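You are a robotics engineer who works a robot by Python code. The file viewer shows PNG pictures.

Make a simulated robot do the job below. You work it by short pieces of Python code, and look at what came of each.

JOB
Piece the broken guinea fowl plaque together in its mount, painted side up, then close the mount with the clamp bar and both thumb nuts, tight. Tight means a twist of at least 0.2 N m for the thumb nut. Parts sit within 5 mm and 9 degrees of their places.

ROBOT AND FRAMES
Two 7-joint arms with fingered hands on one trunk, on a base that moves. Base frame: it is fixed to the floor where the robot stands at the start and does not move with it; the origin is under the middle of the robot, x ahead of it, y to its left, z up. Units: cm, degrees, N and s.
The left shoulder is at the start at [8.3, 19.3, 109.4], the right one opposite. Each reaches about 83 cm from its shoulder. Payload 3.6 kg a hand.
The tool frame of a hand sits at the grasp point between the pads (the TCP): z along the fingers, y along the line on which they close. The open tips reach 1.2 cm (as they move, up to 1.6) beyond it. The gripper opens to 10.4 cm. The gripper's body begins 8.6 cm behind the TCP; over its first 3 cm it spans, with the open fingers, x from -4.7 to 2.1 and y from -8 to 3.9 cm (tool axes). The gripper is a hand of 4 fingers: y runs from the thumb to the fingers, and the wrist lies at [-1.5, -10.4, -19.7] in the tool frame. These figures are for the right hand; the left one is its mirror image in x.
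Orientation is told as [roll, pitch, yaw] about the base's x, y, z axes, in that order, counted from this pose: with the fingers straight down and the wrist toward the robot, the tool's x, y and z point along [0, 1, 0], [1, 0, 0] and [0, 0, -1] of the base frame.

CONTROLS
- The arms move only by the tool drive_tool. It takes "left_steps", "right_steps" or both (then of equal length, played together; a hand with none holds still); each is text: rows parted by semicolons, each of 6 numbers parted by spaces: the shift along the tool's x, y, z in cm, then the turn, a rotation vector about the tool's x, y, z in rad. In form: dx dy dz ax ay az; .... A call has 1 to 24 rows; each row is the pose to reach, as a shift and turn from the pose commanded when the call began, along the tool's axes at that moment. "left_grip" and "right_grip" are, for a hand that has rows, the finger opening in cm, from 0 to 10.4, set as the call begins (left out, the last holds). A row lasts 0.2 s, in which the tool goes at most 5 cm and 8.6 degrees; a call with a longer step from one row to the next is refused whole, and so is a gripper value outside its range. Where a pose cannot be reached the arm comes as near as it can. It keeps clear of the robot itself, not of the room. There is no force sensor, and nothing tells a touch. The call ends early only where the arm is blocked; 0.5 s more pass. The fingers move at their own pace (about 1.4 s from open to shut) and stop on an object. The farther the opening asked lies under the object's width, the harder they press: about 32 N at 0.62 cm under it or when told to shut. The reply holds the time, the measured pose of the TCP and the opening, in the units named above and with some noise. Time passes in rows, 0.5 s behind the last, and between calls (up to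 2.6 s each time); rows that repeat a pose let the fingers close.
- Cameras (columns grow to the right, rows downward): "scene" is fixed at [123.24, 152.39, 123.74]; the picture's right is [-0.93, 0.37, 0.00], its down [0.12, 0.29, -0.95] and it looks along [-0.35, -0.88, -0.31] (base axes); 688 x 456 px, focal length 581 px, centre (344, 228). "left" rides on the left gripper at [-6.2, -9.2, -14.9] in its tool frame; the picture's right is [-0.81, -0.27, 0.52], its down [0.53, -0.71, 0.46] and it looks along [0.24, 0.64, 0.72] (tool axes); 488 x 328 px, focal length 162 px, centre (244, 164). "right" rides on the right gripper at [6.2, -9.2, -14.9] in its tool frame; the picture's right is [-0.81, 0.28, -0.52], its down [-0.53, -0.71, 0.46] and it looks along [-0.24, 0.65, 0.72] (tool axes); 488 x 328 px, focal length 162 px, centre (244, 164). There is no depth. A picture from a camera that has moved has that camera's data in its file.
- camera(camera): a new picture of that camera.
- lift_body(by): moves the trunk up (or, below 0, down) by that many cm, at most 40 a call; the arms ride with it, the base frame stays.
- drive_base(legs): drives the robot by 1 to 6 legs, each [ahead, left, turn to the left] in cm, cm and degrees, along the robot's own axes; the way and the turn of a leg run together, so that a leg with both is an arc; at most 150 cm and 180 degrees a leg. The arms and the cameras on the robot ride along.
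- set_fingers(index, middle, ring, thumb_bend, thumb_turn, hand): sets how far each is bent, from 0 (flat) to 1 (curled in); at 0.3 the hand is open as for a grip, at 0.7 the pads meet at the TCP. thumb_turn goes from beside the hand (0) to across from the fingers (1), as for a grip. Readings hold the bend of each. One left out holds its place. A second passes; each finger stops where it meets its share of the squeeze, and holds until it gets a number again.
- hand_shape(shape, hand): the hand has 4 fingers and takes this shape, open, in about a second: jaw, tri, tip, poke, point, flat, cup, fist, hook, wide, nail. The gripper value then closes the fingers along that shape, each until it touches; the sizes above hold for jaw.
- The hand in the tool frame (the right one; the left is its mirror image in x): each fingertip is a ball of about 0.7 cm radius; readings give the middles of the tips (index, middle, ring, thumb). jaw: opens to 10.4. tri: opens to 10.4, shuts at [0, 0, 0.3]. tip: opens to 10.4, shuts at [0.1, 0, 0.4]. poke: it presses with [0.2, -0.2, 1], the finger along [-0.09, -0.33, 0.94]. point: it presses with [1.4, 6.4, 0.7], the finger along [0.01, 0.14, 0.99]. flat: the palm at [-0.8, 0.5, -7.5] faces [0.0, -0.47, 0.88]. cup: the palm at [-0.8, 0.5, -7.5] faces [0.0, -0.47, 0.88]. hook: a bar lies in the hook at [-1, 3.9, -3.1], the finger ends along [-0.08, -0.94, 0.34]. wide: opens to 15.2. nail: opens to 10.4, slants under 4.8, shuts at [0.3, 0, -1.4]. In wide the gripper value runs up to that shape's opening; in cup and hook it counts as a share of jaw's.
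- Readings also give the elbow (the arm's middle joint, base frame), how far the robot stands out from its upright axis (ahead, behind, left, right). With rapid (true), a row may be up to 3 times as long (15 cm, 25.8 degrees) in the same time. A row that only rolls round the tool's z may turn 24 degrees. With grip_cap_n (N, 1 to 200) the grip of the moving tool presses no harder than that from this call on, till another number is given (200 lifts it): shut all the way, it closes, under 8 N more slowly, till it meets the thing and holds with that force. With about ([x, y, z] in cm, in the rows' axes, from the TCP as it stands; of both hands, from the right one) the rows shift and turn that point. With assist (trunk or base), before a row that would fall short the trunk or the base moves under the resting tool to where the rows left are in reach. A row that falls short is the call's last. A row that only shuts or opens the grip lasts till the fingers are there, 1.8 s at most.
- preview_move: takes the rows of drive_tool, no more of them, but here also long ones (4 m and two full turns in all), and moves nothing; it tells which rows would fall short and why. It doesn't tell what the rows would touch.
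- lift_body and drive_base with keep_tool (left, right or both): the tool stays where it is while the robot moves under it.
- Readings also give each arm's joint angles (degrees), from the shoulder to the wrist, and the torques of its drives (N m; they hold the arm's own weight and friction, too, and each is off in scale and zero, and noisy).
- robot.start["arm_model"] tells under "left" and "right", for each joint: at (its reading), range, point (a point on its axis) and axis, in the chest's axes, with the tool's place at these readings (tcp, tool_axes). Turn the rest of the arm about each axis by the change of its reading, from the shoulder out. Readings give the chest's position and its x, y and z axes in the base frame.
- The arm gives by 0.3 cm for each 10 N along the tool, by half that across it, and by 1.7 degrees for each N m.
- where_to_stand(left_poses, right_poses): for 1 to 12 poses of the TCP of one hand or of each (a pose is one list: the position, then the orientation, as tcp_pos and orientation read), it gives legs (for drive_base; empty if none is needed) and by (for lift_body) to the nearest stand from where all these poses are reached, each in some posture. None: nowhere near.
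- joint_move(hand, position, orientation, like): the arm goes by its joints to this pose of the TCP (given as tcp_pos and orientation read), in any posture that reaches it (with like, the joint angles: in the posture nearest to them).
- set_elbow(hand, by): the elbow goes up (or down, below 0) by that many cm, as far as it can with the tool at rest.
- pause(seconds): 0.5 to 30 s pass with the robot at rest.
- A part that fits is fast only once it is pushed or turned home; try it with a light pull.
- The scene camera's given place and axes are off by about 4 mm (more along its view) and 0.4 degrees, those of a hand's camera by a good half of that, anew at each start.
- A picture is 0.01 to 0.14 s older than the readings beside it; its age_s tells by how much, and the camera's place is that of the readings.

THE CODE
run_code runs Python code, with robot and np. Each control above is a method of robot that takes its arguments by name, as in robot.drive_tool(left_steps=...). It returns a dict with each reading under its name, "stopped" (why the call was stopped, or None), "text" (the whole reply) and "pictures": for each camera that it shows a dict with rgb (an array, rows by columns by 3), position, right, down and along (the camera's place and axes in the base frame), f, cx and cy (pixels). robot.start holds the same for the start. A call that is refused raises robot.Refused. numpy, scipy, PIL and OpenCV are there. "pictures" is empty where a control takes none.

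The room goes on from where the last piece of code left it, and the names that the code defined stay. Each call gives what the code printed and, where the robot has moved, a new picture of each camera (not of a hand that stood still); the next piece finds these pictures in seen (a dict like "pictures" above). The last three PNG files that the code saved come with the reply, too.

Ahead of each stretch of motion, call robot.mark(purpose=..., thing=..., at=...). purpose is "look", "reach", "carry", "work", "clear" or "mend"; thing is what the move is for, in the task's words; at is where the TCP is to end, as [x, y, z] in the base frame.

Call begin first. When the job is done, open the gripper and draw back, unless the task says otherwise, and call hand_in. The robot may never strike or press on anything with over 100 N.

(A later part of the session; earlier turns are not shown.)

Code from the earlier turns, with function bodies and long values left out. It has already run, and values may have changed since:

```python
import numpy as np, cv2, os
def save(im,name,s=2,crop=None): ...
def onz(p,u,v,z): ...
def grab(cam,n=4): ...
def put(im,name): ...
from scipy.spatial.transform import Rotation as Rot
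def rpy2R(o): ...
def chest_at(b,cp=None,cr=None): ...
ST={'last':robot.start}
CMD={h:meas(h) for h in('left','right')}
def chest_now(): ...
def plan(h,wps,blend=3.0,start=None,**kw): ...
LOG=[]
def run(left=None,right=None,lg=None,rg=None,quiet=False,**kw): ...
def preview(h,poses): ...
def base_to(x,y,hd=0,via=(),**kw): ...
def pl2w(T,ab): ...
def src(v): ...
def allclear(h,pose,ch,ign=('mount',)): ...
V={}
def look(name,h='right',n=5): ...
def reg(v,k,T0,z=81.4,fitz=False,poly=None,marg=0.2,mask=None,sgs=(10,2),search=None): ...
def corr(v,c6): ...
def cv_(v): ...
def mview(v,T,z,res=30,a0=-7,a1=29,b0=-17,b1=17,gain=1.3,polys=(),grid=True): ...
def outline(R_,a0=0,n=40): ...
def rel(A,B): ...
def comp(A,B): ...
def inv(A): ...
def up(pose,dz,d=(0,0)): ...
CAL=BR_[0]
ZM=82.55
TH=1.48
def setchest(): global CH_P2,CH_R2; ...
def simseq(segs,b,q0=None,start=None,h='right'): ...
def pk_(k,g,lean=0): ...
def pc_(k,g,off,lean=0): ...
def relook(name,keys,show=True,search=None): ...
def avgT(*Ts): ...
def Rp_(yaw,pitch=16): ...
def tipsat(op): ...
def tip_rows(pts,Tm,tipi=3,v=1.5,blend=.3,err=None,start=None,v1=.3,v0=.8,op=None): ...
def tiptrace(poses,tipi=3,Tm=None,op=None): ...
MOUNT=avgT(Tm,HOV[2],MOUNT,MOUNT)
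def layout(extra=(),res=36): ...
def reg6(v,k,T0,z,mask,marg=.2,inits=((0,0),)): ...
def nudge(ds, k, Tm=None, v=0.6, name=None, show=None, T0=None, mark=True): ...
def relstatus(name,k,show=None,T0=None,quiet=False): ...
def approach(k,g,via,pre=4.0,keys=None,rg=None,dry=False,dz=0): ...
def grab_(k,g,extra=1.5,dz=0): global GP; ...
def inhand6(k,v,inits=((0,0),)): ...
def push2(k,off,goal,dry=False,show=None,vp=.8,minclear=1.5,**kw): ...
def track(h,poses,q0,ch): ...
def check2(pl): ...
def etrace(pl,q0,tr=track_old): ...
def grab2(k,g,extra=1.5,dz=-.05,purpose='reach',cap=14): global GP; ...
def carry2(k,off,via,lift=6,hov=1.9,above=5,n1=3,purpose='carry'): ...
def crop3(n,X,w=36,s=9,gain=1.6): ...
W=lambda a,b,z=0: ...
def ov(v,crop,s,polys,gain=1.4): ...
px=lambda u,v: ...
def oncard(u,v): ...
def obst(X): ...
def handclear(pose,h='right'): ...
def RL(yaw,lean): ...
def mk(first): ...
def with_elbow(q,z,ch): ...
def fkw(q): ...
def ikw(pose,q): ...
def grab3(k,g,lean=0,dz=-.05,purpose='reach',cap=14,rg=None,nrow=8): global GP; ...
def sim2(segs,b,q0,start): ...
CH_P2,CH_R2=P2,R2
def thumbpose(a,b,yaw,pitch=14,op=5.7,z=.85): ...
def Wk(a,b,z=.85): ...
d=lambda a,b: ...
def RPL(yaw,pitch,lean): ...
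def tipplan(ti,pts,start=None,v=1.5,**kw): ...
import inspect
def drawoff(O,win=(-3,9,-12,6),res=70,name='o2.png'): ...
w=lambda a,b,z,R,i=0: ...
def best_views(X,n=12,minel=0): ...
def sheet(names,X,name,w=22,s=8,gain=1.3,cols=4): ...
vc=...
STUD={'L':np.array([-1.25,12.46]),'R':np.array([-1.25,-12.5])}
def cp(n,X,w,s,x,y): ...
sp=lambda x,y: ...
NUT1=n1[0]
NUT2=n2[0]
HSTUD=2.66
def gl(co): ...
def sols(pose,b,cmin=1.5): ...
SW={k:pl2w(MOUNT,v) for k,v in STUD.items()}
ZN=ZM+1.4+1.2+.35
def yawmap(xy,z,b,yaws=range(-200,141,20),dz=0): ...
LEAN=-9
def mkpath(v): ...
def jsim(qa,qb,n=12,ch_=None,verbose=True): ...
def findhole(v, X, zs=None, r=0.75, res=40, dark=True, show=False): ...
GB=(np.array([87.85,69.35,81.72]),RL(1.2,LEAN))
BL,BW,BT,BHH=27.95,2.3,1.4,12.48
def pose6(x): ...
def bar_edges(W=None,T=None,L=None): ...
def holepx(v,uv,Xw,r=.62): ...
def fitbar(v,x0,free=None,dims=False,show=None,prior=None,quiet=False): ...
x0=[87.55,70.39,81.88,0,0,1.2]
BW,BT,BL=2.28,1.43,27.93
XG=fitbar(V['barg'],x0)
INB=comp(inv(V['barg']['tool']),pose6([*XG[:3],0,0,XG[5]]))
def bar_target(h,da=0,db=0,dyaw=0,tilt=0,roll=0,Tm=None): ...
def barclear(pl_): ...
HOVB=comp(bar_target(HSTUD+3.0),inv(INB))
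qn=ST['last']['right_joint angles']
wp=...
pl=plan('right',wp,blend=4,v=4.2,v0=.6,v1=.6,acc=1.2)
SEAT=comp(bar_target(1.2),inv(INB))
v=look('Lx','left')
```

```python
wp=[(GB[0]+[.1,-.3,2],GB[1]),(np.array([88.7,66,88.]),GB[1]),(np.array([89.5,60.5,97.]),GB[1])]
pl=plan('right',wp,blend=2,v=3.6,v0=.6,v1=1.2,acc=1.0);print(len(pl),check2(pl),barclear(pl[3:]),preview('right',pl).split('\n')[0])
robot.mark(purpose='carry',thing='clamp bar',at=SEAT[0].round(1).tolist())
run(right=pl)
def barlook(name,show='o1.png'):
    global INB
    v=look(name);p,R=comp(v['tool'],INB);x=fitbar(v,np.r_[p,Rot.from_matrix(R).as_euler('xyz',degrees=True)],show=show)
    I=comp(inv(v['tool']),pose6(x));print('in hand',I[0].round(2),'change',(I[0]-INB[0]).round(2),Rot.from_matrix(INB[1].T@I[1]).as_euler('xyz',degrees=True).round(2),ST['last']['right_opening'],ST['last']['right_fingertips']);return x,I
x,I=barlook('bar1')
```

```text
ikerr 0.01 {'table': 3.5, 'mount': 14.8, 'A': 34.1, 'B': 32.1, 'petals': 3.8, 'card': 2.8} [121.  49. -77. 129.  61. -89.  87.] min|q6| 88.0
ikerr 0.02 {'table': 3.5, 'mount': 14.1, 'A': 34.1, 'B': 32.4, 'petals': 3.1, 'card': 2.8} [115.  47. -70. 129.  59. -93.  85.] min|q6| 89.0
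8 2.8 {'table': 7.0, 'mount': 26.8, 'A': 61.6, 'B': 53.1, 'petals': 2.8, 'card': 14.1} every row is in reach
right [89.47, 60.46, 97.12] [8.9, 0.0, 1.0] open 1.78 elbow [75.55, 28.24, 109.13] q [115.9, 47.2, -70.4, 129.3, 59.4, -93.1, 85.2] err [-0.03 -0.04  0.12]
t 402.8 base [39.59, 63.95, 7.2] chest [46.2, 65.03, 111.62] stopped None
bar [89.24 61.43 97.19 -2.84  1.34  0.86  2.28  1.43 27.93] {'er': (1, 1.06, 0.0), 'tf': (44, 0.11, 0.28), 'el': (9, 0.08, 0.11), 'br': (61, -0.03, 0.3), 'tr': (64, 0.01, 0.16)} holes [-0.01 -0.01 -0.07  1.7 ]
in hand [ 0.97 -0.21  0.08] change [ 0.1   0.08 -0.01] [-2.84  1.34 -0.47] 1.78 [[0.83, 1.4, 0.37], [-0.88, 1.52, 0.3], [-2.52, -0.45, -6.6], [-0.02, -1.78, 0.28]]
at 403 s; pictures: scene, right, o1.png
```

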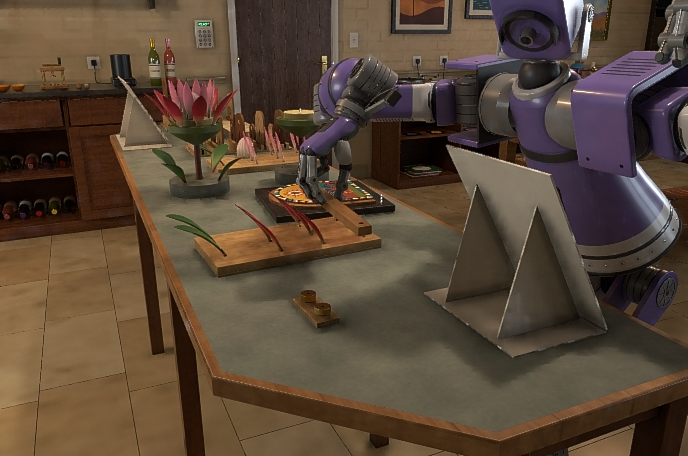

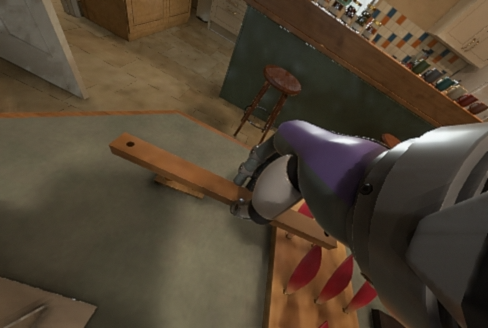

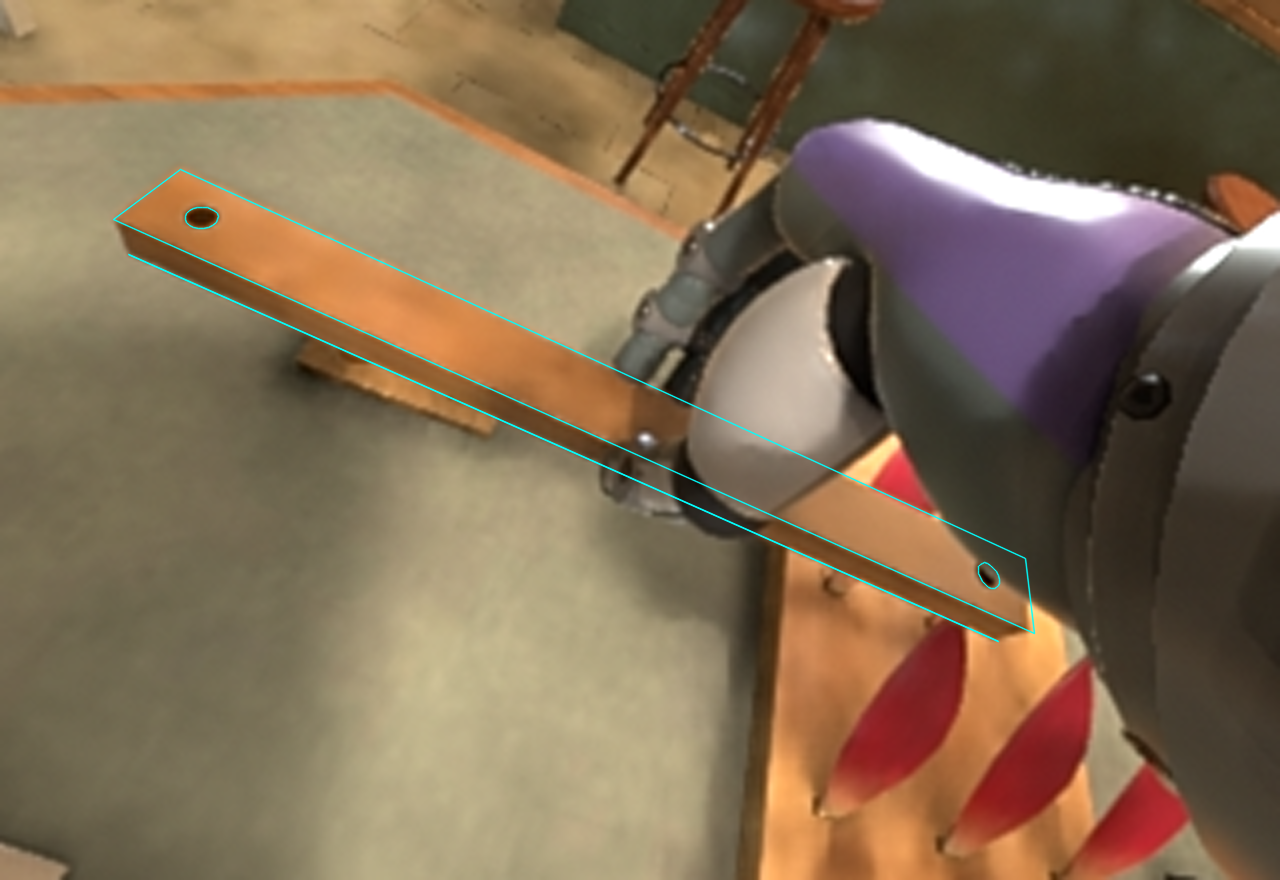

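```python
INB0=INB;INB=I
x,I=barlook('bar2',None);print(ST['last']['time'],V['bar2']['age_s'])
v=dict(seen['right']);v['tool']=V['bar1']['tool'];v['tips']=V['bar1']['tips'];v['h']='right';fitbar(v,x)
v=dict(LOG[-1]['pictures']['right']);v['tool']=V['bar1']['tool'];v['tips']=V['bar1']['tips'];v['h']='right';fitbar(v,x);
```

```text
bar [89.24 61.43 97.2  -2.84  1.32  0.85  2.28  1.43 27.93] {'er': (1, 1.18, 0.0), 'tf': (44, 0.07, 0.28), 'el': (9, 0.08, 0.14), 'br': (60, -0.07, 0.29), 'tr': (64, 0.02, 0.16)} holes [-0.01 -0.01 -0.07  1.73]
in hand [ 0.97 -0.22  0.08] change [-0. -0. -0.] [-0.01 -0.02 -0.01] 1.78 [[0.83, 1.4, 0.37], [-0.88, 1.52, 0.3], [-2.52, -0.45, -6.6], [-0.02, -1.78, 0.28]]
402.8 0.083
bar [89.24 61.45 97.19 -2.95  1.23  0.8   2.28  1.43 27.93] {'er': (1, 1.07, 0.0), 'tf': (44, 0.12, 0.29), 'el': (9, 0.08, 0.16), 'br': (60, -0.04, 0.29), 'tr': (65, 0.02, 0.17)} holes [-0.01 -0.   -0.07  1.73]
Traceback (most recent call last):
  File "code257", line 4, in <module>
    v=dict(LOG[-1]['pictures']['right']);v['tool']=V['bar1']['tool'];v['tips']=V['bar1']['tips'];v['h']='right';fitbar(v,x);
           ~~~~~~~~~~~~~~~~~~~^^^^^^^^^
KeyError: 'right'
at 403 s; pictures: none, as the robot has not moved
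```

```python
t=base_to(37.5,66,-6)
x,I=barlook('bar3');print(x)
```

```text
left [76.25, 104.83, 122.06] [0.1, -0.3, -6.1] open 10.35 elbow [54.02, 114.68, 116.5] q [11.9, 96.4, 83.7, 101.2, 98.7, -114.6, 19.5] err [0. 0. 0.]
right [85.16, 51.21, 97.03] [8.9, 0.0, -12.3] open 1.78 elbow [64.17, 22.83, 108.74] q [115.9, 47.2, -70.4, 129.3, 59.4, -93.1, 85.3] err [0. 0. 0.]
t 404.3 base [37.93, 66.23, -6.3] chest [44.17, 65.68, 111.67] stopped None
bar [ 84.98  52.09  97.04  -2.47   1.18 -12.29   2.28   1.43  27.93] {'er': (1, 0.36, 0.0), 'tf': (44, 0.1, 0.34), 'el': (9, 0.02, 0.08), 'br': (62, -0.08, 0.3), 'tr': (65, 0.01, 0.19)} holes [-0.02  0.01 -0.06  1.75]
in hand [ 0.81 -0.36  0.11] change [-0.16 -0.15  0.04] [ 0.36 -0.17  0.14] 1.78 [[0.83, 1.4, 0.37], [-0.88, 1.52, 0.3], [-2.52, -0.45, -6.6], [-0.02, -1.78, 0.28]]
[ 84.98  52.09  97.04  -2.47   1.18 -12.29   2.28   1.43  27.93]
at 404 s; pictures: scene, right, left, o1.png
```

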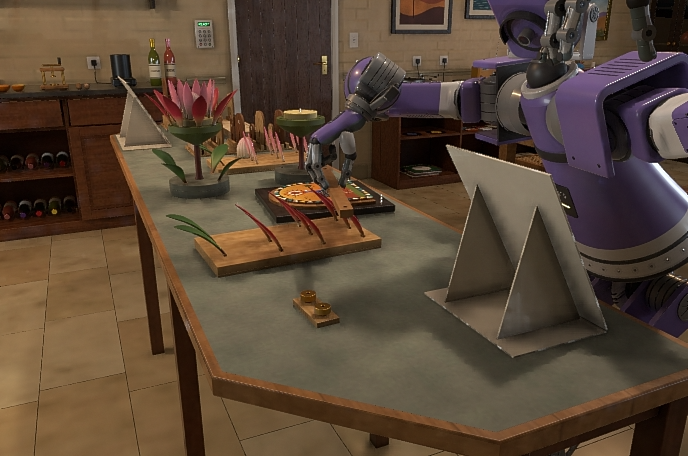

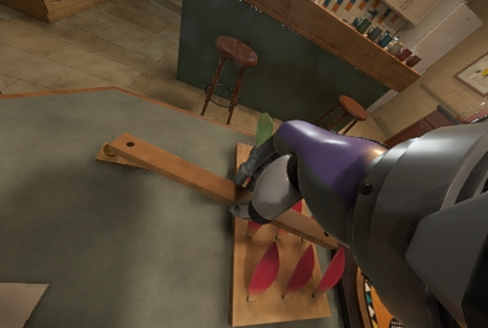

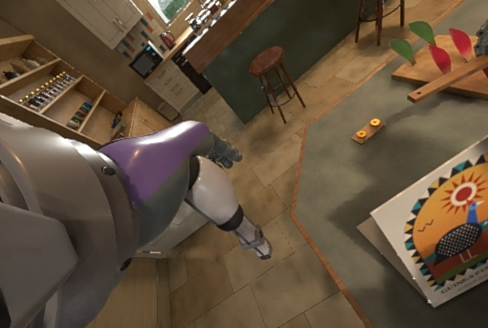

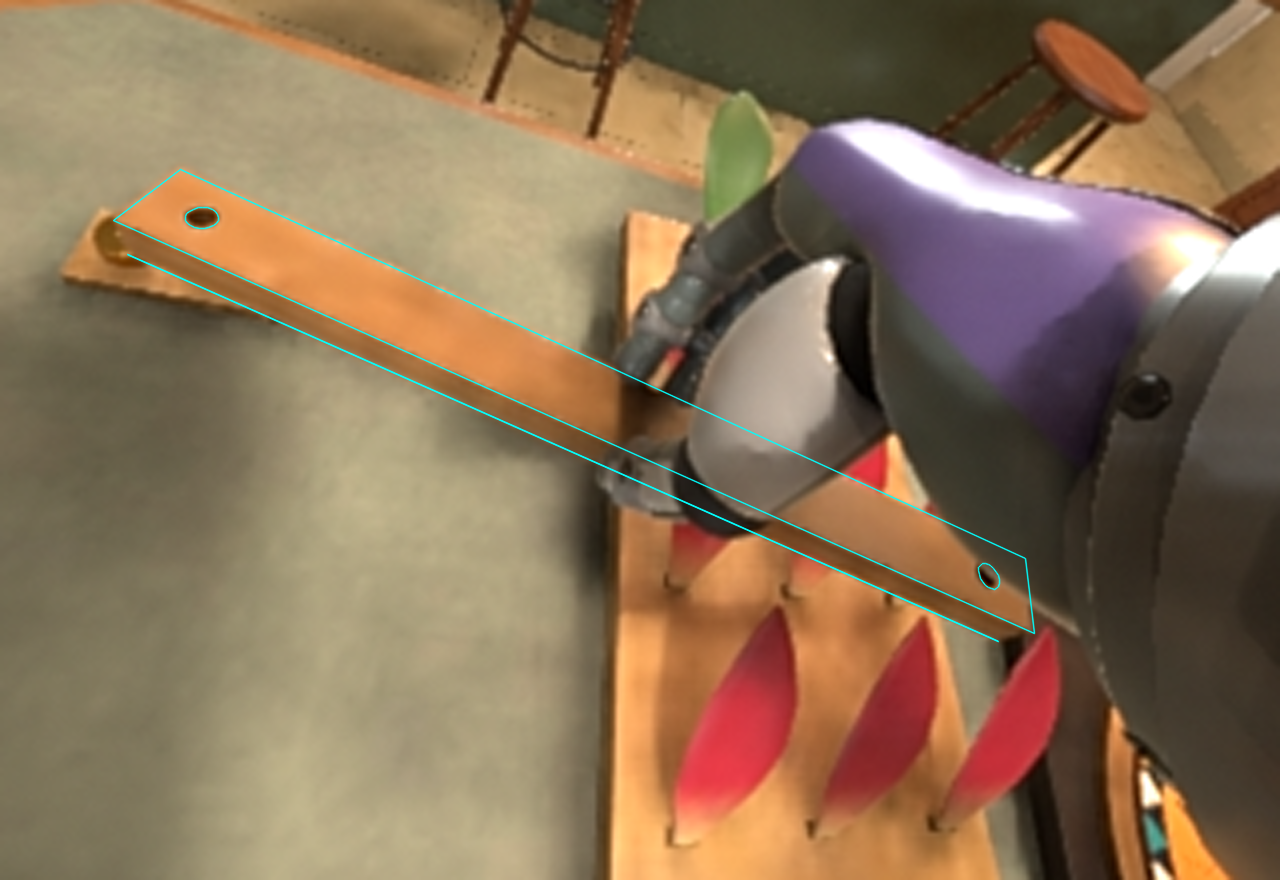

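```python
Cs=[rel(v['tool'],(v['position'],np.c_[v['right'],v['down'],v['along']])) for k,v in V.items() if v.get('h')=='right' and 'tool' in v]
CT=(np.median([c[0] for c in Cs],0),Rot.from_matrix([c[1] for c in Cs]).mean().as_matrix());print(len(Cs),CT[0],np.std([c[0] for c in Cs],0),CT[1].T.round(3))
def fixv(v,tool=None):
    tool=tool or CMD['right'];p,R=comp(tool,CT);v=dict(v);v.update(position=p,right=R[:,0],down=R[:,1],along=R[:,2],tool=tool);return v
def bar_edges(W=None,T=None,L=None):
    W=W or BW;T=T or BT;L=L or BL;E=[]
    for y in np.arange(-13.4,13.41,.3):
        E+=[((-W/2,y,0),(0,1,0),'tr'),((W/2,y,0),(0,1,0),'tf'),((-W/2,y,-T),(0,1,0),'br')]
    for x in np.arange(-.8,.81,.2): E+=[((x,L/2,0),(1,0,0),'el')]
    for x in np.arange(-.9,-.29,.1): E+=[((x,-L/2,0),(1,0,0),'er')]
    for z in np.arange(.35,1.11,.12): E+=[((-W/2,L/2,-z),(0,0,1),'vl'),((-W/2,-L/2,-z),(0,0,1),'vr')]
    for t_ in np.radians(np.arange(125,226,15)): E+=[((.375*np.cos(t_),-BHH+.375*np.sin(t_),0),(-np.sin(t_),np.cos(t_),0),'hr')]
    return np.array([e[0] for e in E]),np.array([e[1] for e in E]),np.array([e[2] for e in E])
s_=inspect.getsource(fitbar).replace("for sg in(1,-1):\n            Xh","for sg in(1,):\n            Xh").replace("ok&=hm[np.clip(uv[:,1].astype(int),0,327),np.clip(uv[:,0].astype(int),0,487)]==0","ok&=(hm[np.clip(uv[:,1].astype(int),0,327),np.clip(uv[:,0].astype(int),0,487)]==0)|np.isin(K,['er','vr','hr'])").replace("for rad in(3.5,2,1.5)","for rad in(2,1.3,1.0)").replace("[ok]*.35","[ok]*np.where(np.isin(K[ok],['er','vr','hr']),.7,.35)")
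exec(s_)
IDT=(np.array([80,0,100.]),RL(0,LEAN))
def inhand_bar(name,show=None,I0=None):
    v=fixv(V[name],IDT);p,R=comp(IDT,I0 or INB);x=fitbar(v,np.r_[p,Rot.from_matrix(R).as_euler('xyz',degrees=True)],show=show);return comp(inv(IDT),pose6(x))
inhand_bar('barg',I0=INB0);inhand_bar('bar1');inhand_bar('bar2');INB=inhand_bar('bar3',show='o1.png')
HOVB=comp(bar_target(HSTUD+3.2,tilt=-1.8),inv(INB));print(HOVB[0],Rot.from_matrix(HOVB[1]@rpy2R([0,0,0]).T).as_euler('xyz',degrees=True))
qn=ST['last']['right_joint angles'];ch=chest_now();c0=CMD['right']
wp=[(np.array([82,34,97.]),c0[1]),(np.array([68,15,95.]),HOVB[1]),up(HOVB,1.5),HOVB]
pl=plan('right',wp,blend=4,v=4.2,v0=1.0,v1=.6,acc=1.2);print(len(pl),check2(pl),barclear(pl),preview('right',pl).split('\n')[0]);etrace(pl,qn)
```

```text
116 [  6.17  -9.23 -14.93] [0.09 0.1  0.07] [[-0.81  0.28 -0.52]
 [-0.53 -0.71  0.46]
 [-0.24  0.65  0.72]]
bar [ 79.84   0.84 100.05   0.19   0.3    0.12   2.28   1.43  27.93] {'er': (7, 0.21, 0.21), 'tf': (44, 0.0, 0.19), 'el': (9, -0.0, 0.08), 'hr': (7, 0.61, 0.27), 'vl': (6, -0.14, 0.18), 'br': (63, 0.1, 0.21), 'tr': (64, -0.0, 0.12), 'vr': (7, -0.19, 0.21)} holes [0.01 0.03]
bar [79.87  0.91 99.98 -2.63  1.27 -0.12  2.28  1.43 27.93] {'er': (6, 0.09, 0.1), 'tf': (44, 0.01, 0.27), 'el': (9, 0.02, 0.12), 'hr': (7, 0.61, 0.34), 'vl': (7, -0.16, 0.07), 'br': (61, 0.0, 0.26), 'tr': (64, 0.0, 0.14), 'vr': (7, -0.01, 0.15)} holes [ 0.01 -0.01]
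bar [79.87  0.91 99.98 -2.6   1.28 -0.1   2.28  1.43 27.93] {'er': (6, 0.1, 0.1), 'tf': (44, 0.0, 0.27), 'el': (9, 0.1, 0.12), 'hr': (7, 0.6, 0.33), 'vl': (7, -0.19, 0.1), 'br': (62, -0.0, 0.27), 'tr': (64, 0.0, 0.15), 'vr': (7, 0.0, 0.13)} holes [ 0.01 -0.01]
bar [ 79.83   0.8  100.05  -2.12   1.6    0.17   2.28   1.43  27.93] {'er': (7, 0.2, 0.33), 'tf': (43, 0.1, 0.35), 'el': (9, -0.09, 0.12), 'hr': (7, 0.41, 0.07), 'vl': (7, 0.31, 0.34), 'br': (60, -0.1, 0.21), 'tr': (65, 0.1, 0.18), 'vr': (6, -0.19, 0.16)} holes [-0.02 -0.01]
[59.53  7.61 89.79] [ 9.32 -1.59 -3.36]
ikerr 0.01 {'table': 10.4, 'mount': 6.9, 'A': 14.0, 'B': 24.2, 'petals': 6.8, 'card': 13.9} [109. 125. -89. 100. 128. -51. -40.] min|q6| 51.0
ikerr 0.01 {'table': 10.4, 'mount': 6.9, 'A': 14.0, 'B': 24.2, 'petals': 6.8, 'card': 13.9} [117. 125. -92. 100. 122. -55. -36.] min|q6| 52.0
17 6.8 {'table': 6.9, 'mount': 3.3, 'A': 9.0, 'B': 22.1, 'petals': 2.3, 'card': 18.1} every row is in reach
   0 [85. 50. 97.] [115.  50. -70. 130.  60. -92.  83.] [ 63.  22. 109.] (17.0, 'card', 7) 0.0
   3 [83. 40. 97.] [112.  71. -66. 131.  66. -80.  69.] [ 53.  17. 109.] (17.0, 'card', 7) 0.0
   6 [78. 29. 96.] [108.  94. -66. 129.  79. -63.  45.] [ 41.  15. 112.] (17.0, 'card', 7) 0.0
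   9 [71. 20. 95.] [108. 113. -72. 121. 100. -52.  10.] [ 31.  18. 114.] (17.0, 'card', 7) 0.0
   12 [64. 11. 93.] [113. 122. -83. 108. 117. -54. -22.] [ 27.  20. 113.] (17.0, 'card', 7) 0.0
   15 [60.  8. 91.] [117. 125. -90. 100. 122. -56. -35.] [ 25.  21. 112.] (17.0, 'card', 7) 0.0
   16 [60.  8. 90.] [117. 125. -92. 100. 122. -55. -36.] [ 25.  21. 112.] (17.0, 'card', 7) 0.0
at 404 s; pictures: scene, o1.png
```

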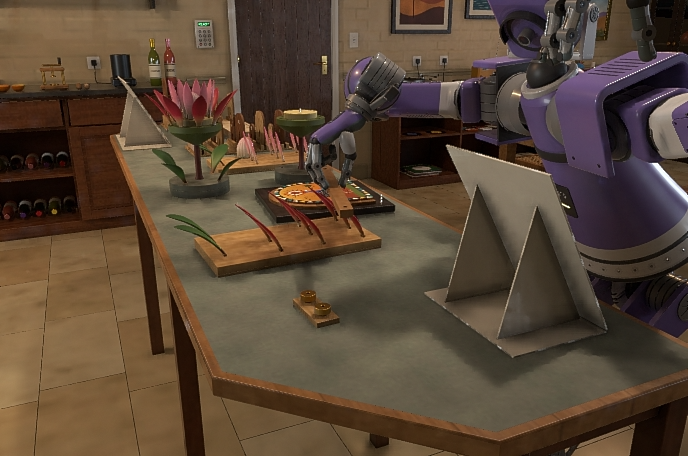

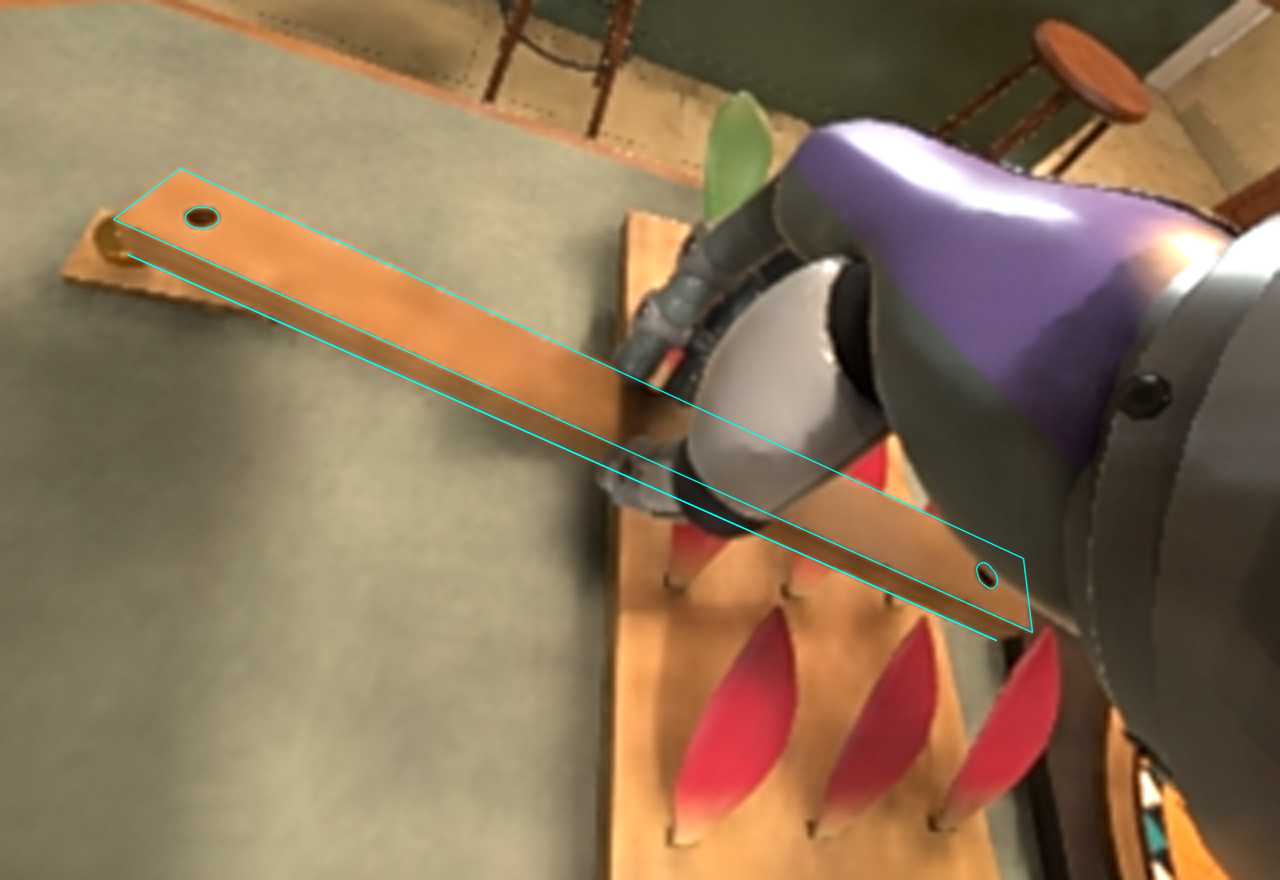

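```python
INB=inhand_bar('bar2')
HOVB=comp(bar_target(HSTUD+3.2,tilt=-1.8,roll=.4),inv(INB))
wp=[(np.array([82,34,97.2]),c0[1]),(np.array([68,15,95.]),HOVB[1]),up(HOVB,1.5),HOVB]
pl=plan('right',wp,blend=4,v=4.2,v0=1.0,v1=.6,acc=1.2)
robot.mark(purpose='carry',thing='clamp bar',at=SEAT[0].round(1).tolist())
run(right=pl)
v=look('bar4',n=10);I=inhand_bar('bar4',show='o1.png')
vc=cv_(fixv(v));put(mview(vc,MOUNT,ZM+TH,40,-6,27,-16,16,polys=[outline(10.5)],gain=1.5),'o2.png')
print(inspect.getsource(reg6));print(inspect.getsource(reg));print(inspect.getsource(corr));print(CAL)
```

```text
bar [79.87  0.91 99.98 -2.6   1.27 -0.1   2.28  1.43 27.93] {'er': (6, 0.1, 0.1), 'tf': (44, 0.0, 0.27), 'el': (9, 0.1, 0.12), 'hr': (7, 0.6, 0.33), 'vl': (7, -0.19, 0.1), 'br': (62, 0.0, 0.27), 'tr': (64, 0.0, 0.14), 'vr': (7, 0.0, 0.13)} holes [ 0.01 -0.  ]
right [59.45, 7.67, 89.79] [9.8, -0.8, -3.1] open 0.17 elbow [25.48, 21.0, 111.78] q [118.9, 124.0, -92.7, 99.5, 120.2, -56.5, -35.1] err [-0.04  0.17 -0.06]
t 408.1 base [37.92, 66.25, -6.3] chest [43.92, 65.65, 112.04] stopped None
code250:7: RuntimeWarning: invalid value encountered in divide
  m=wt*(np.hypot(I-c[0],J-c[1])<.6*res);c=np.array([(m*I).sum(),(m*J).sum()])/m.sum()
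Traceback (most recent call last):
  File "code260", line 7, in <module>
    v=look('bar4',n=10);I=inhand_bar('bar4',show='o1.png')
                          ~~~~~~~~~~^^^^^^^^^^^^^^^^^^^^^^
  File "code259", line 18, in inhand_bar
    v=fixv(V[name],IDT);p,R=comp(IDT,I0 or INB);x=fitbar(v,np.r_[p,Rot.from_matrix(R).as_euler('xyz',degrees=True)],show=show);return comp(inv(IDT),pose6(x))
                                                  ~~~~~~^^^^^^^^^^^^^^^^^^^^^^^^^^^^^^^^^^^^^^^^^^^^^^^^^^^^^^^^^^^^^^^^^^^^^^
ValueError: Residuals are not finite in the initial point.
at 408 s; pictures: scene, right
```

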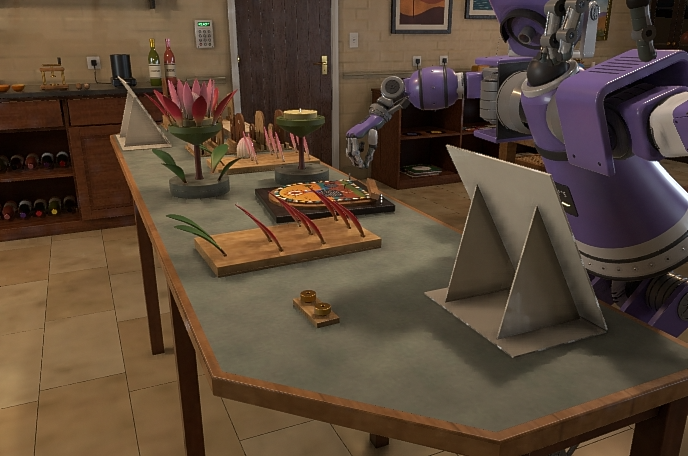

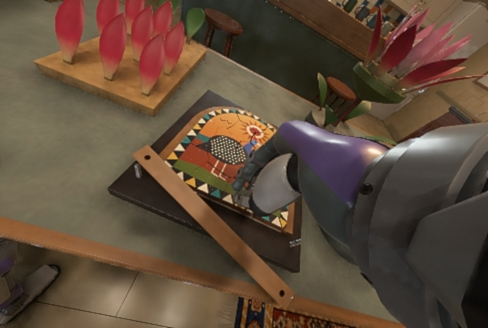

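```python
v=V['bar4'];save(np.clip(src(v)*1.7,0,255).astype(np.uint8),'o1.png',6,(95,90,325,328))
s=grab('scene',10);V['s_b4']=s;save(np.clip(src(s)*1.6,0,255).astype(np.uint8),'o2.png',9,(250,130,410,230))
vc=cv_(fixv(v));put(mview(vc,MOUNT,ZM+TH,35,-12,27,-18,18,polys=[outline(10.5)],gain=1.6),'o3.png')
print(ST['last']['text']);print(len(pl))
```

```text
time: 408.1
left_tcp_pos: [76.26, 104.82, 122.07]
left_orientation: [0.1, -0.3, -6.2]
left_opening: 10.35
left_shape: jaw
left_bend: [0.3, 0.3, 0.3, 0.3, 0.97]
left_fingertips: [[-0.64, 5.79, 0.3], [1.02, 5.88, 0.42], [2.78, 5.99, 0.03], [0.01, -5.93, 0.24]]
left_joint angles: [11.7, 95.9, 83.4, 101.7, 98.6, -114.3, 19.6]
left_joint torques: [3.19, 9.98, 2.8, -0.61, -0.14, 0.69, -0.16]
left_elbow: [53.77, 114.92, 116.63]
right_tcp_pos: [59.45, 7.67, 89.79]
right_orientation: [9.8, -0.8, -3.1]
right_opening: 0.17
right_shape: tri
right_bend: [0.7, 0.7, 0.96, 0.69, 1.0]
right_fingertips: [[0.84, 0.71, 0.37], [-0.9, 0.61, 0.23], [-2.56, -0.72, -5.76], [-0.02, -0.83, 0.24]]
right_joint angles: [118.9, 124.0, -92.7, 99.5, 120.2, -56.5, -35.1]
right_joint torques: [-2.35, 1.63, 7.83, -0.1, 0.43, 0.48, 0.11]
right_elbow: [25.48, 21.0, 111.78]
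right joints allow a turn about the tool's z of: [190.0, -90.0]
trunk travel left (down, up): [-33.8, 19.9]
robot x, y, heading: [37.92, 66.25, -6.3]
stands out: [41.6, 27.6, 56.0, 67.3]
chest position: [43.92, 65.65, 112.04]
chest axes: [[0.8412, -0.0963, -0.532], [0.1137, 0.9935, 0.0], [0.5286, -0.0605, 0.8467]]
17
at 408 s; pictures: o1.png, o2.png, o3.png
```

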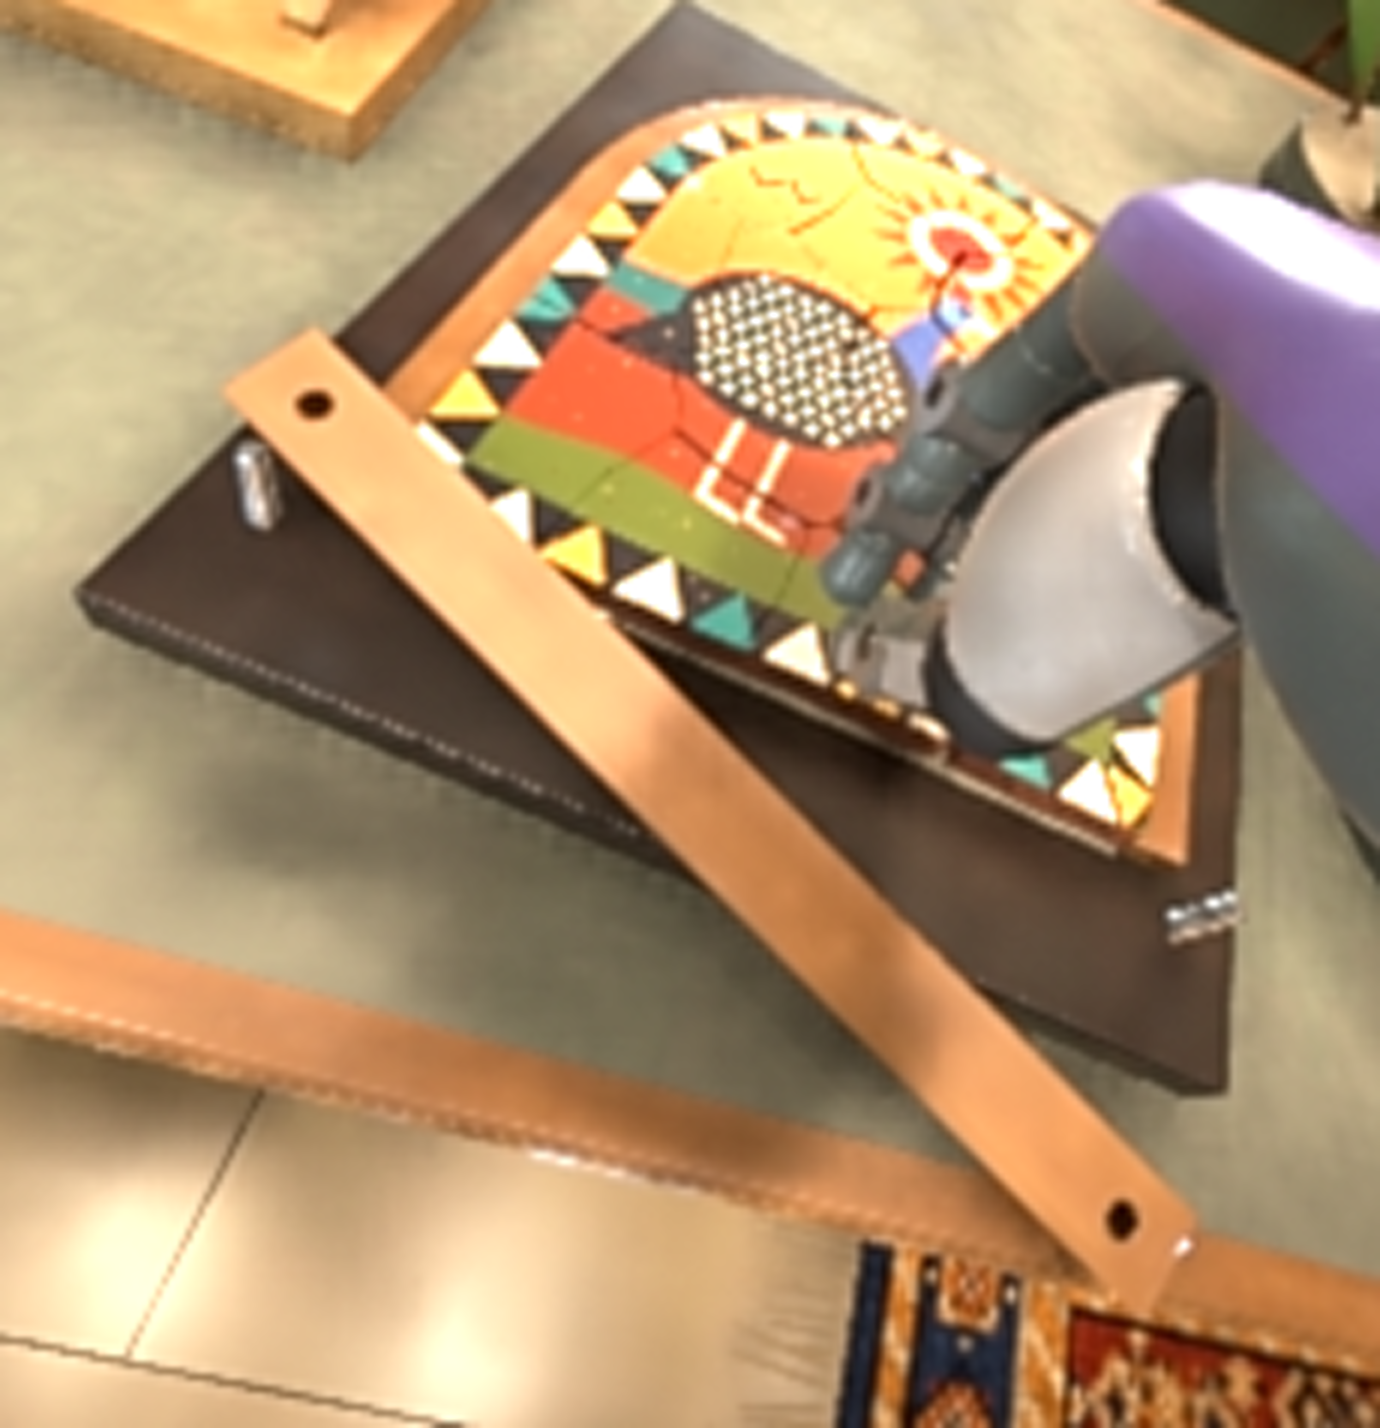

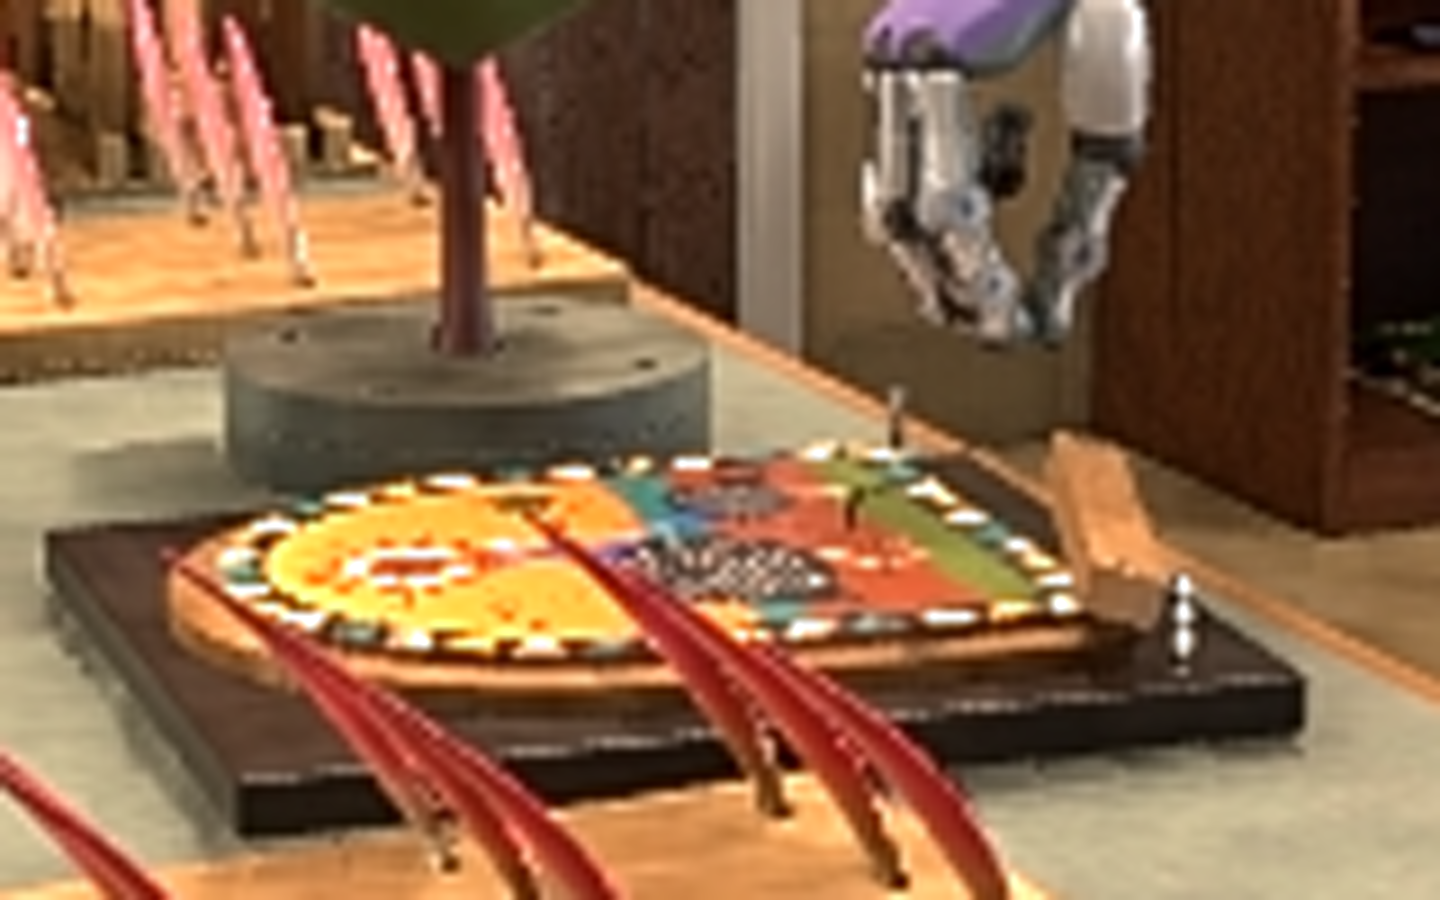

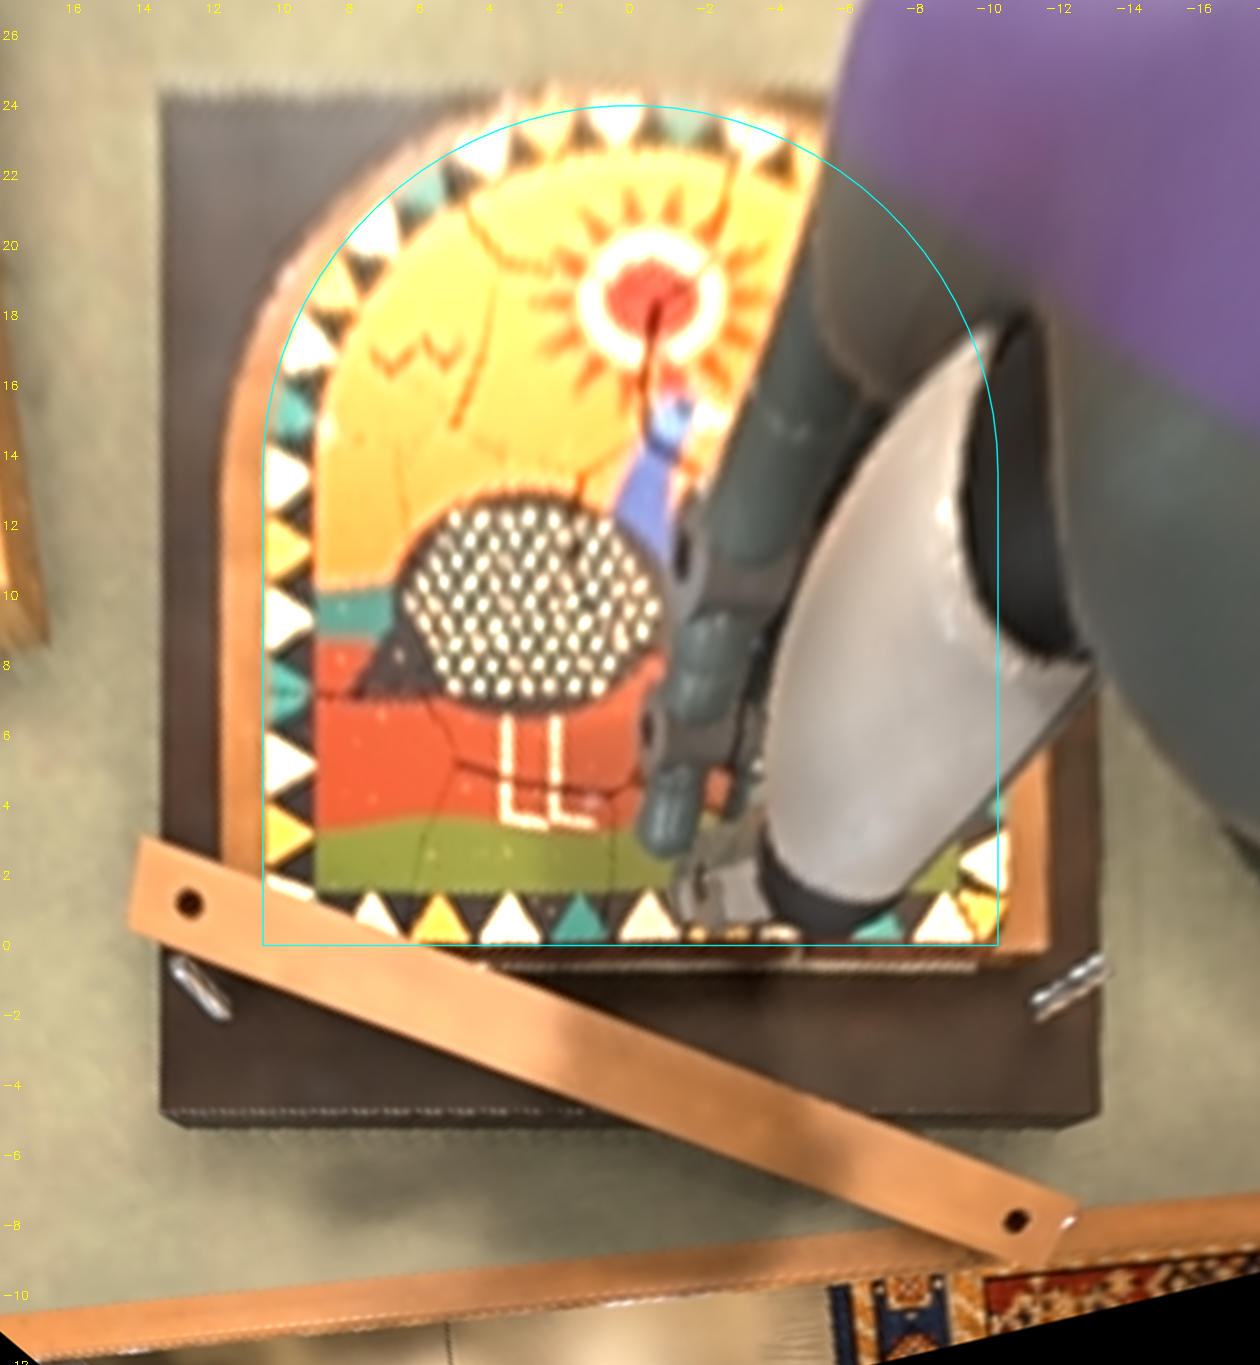

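```python
print(CAL)
vb=fixv(V['bar4']);vc=cv_(vb);sc=corr(V['s_b4'],CAL['scene'])
hl=(95+314/6,90+405/6);hr=(95+1122/6,90+1220/6)
XL=onz(vc,*hl,ZM+2.8);XR=onz(vc,*hr,ZM+.7);print(XL,XR,np.linalg.norm(XL-XR))
d=XL-XR;x0=np.r_[(XL+XR)/2,np.degrees(np.arcsin(d[2]/np.linalg.norm(d))),-8,np.degrees(np.arctan2(-d[0],d[1]))]
for r0 in(-15,-8,0):
    x0[4]=r0;x=fitbar(vb,x0,show='o1.png' if r0==-8 else None)
a_=np.clip(src(V['s_r2'])*1.4,0,255);b_=np.clip(src(V['s_b4'])*1.4,0,255)
save(np.vstack([a_[95:290,130:420],b_[95:290,130:420]]).astype(np.uint8),'o2.png',4)
```

```text
{'scene': array([-0.01, -0.13,  0.31,  0.08, -0.01,  0.26]), 'left': array([-0.03, -0.02, -0.5 ,  0.05,  0.03, -0.11]), 'right': array([ 0.09, -0.  , -0.63,  0.01,  0.03,  0.2 ])}
[61.76 20.33 85.35] [52.26 -2.69 83.25] 24.991454634142652
bar [ 56.87   8.56  84.4    7.17 -15.91 -23.65   2.28   1.43  27.93] {'er': (7, 0.09, 0.34), 'tf': (87, -0.19, 0.13), 'el': (9, -0.26, 0.07), 'hr': (7, 0.18, 0.3), 'vl': (7, -0.4, 0.05), 'br': (90, 0.01, 0.09), 'tr': (89, 0.2, 0.13), 'vr': (3, -0.41, 0.52)} holes [-0.02  0.09]
bar [ 56.87   8.56  84.4    7.18 -15.89 -23.65   2.28   1.43  27.93] {'er': (7, 0.03, 0.35), 'tf': (87, -0.19, 0.13), 'el': (9, -0.29, 0.09), 'hr': (7, 0.15, 0.3), 'vl': (7, -0.41, 0.05), 'br': (90, 0.02, 0.09), 'tr': (89, 0.2, 0.12), 'vr': (3, -0.45, 0.53)} holes [-0.02  0.09]
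bar [ 56.88   8.58  84.39   7.04 -15.87 -23.66   2.28   1.43  27.93] {'er': (7, 0.09, 0.4), 'tf': (87, -0.18, 0.18), 'el': (9, -0.25, 0.08), 'hr': (7, 0.09, 0.26), 'vl': (7, -0.35, 0.06), 'br': (90, 0.02, 0.1), 'tr': (88, 0.17, 0.1), 'vr': (3, -1.19, 0.72)} holes [-0.03  0.08]
at 408 s; pictures: o1.png, o2.png
```

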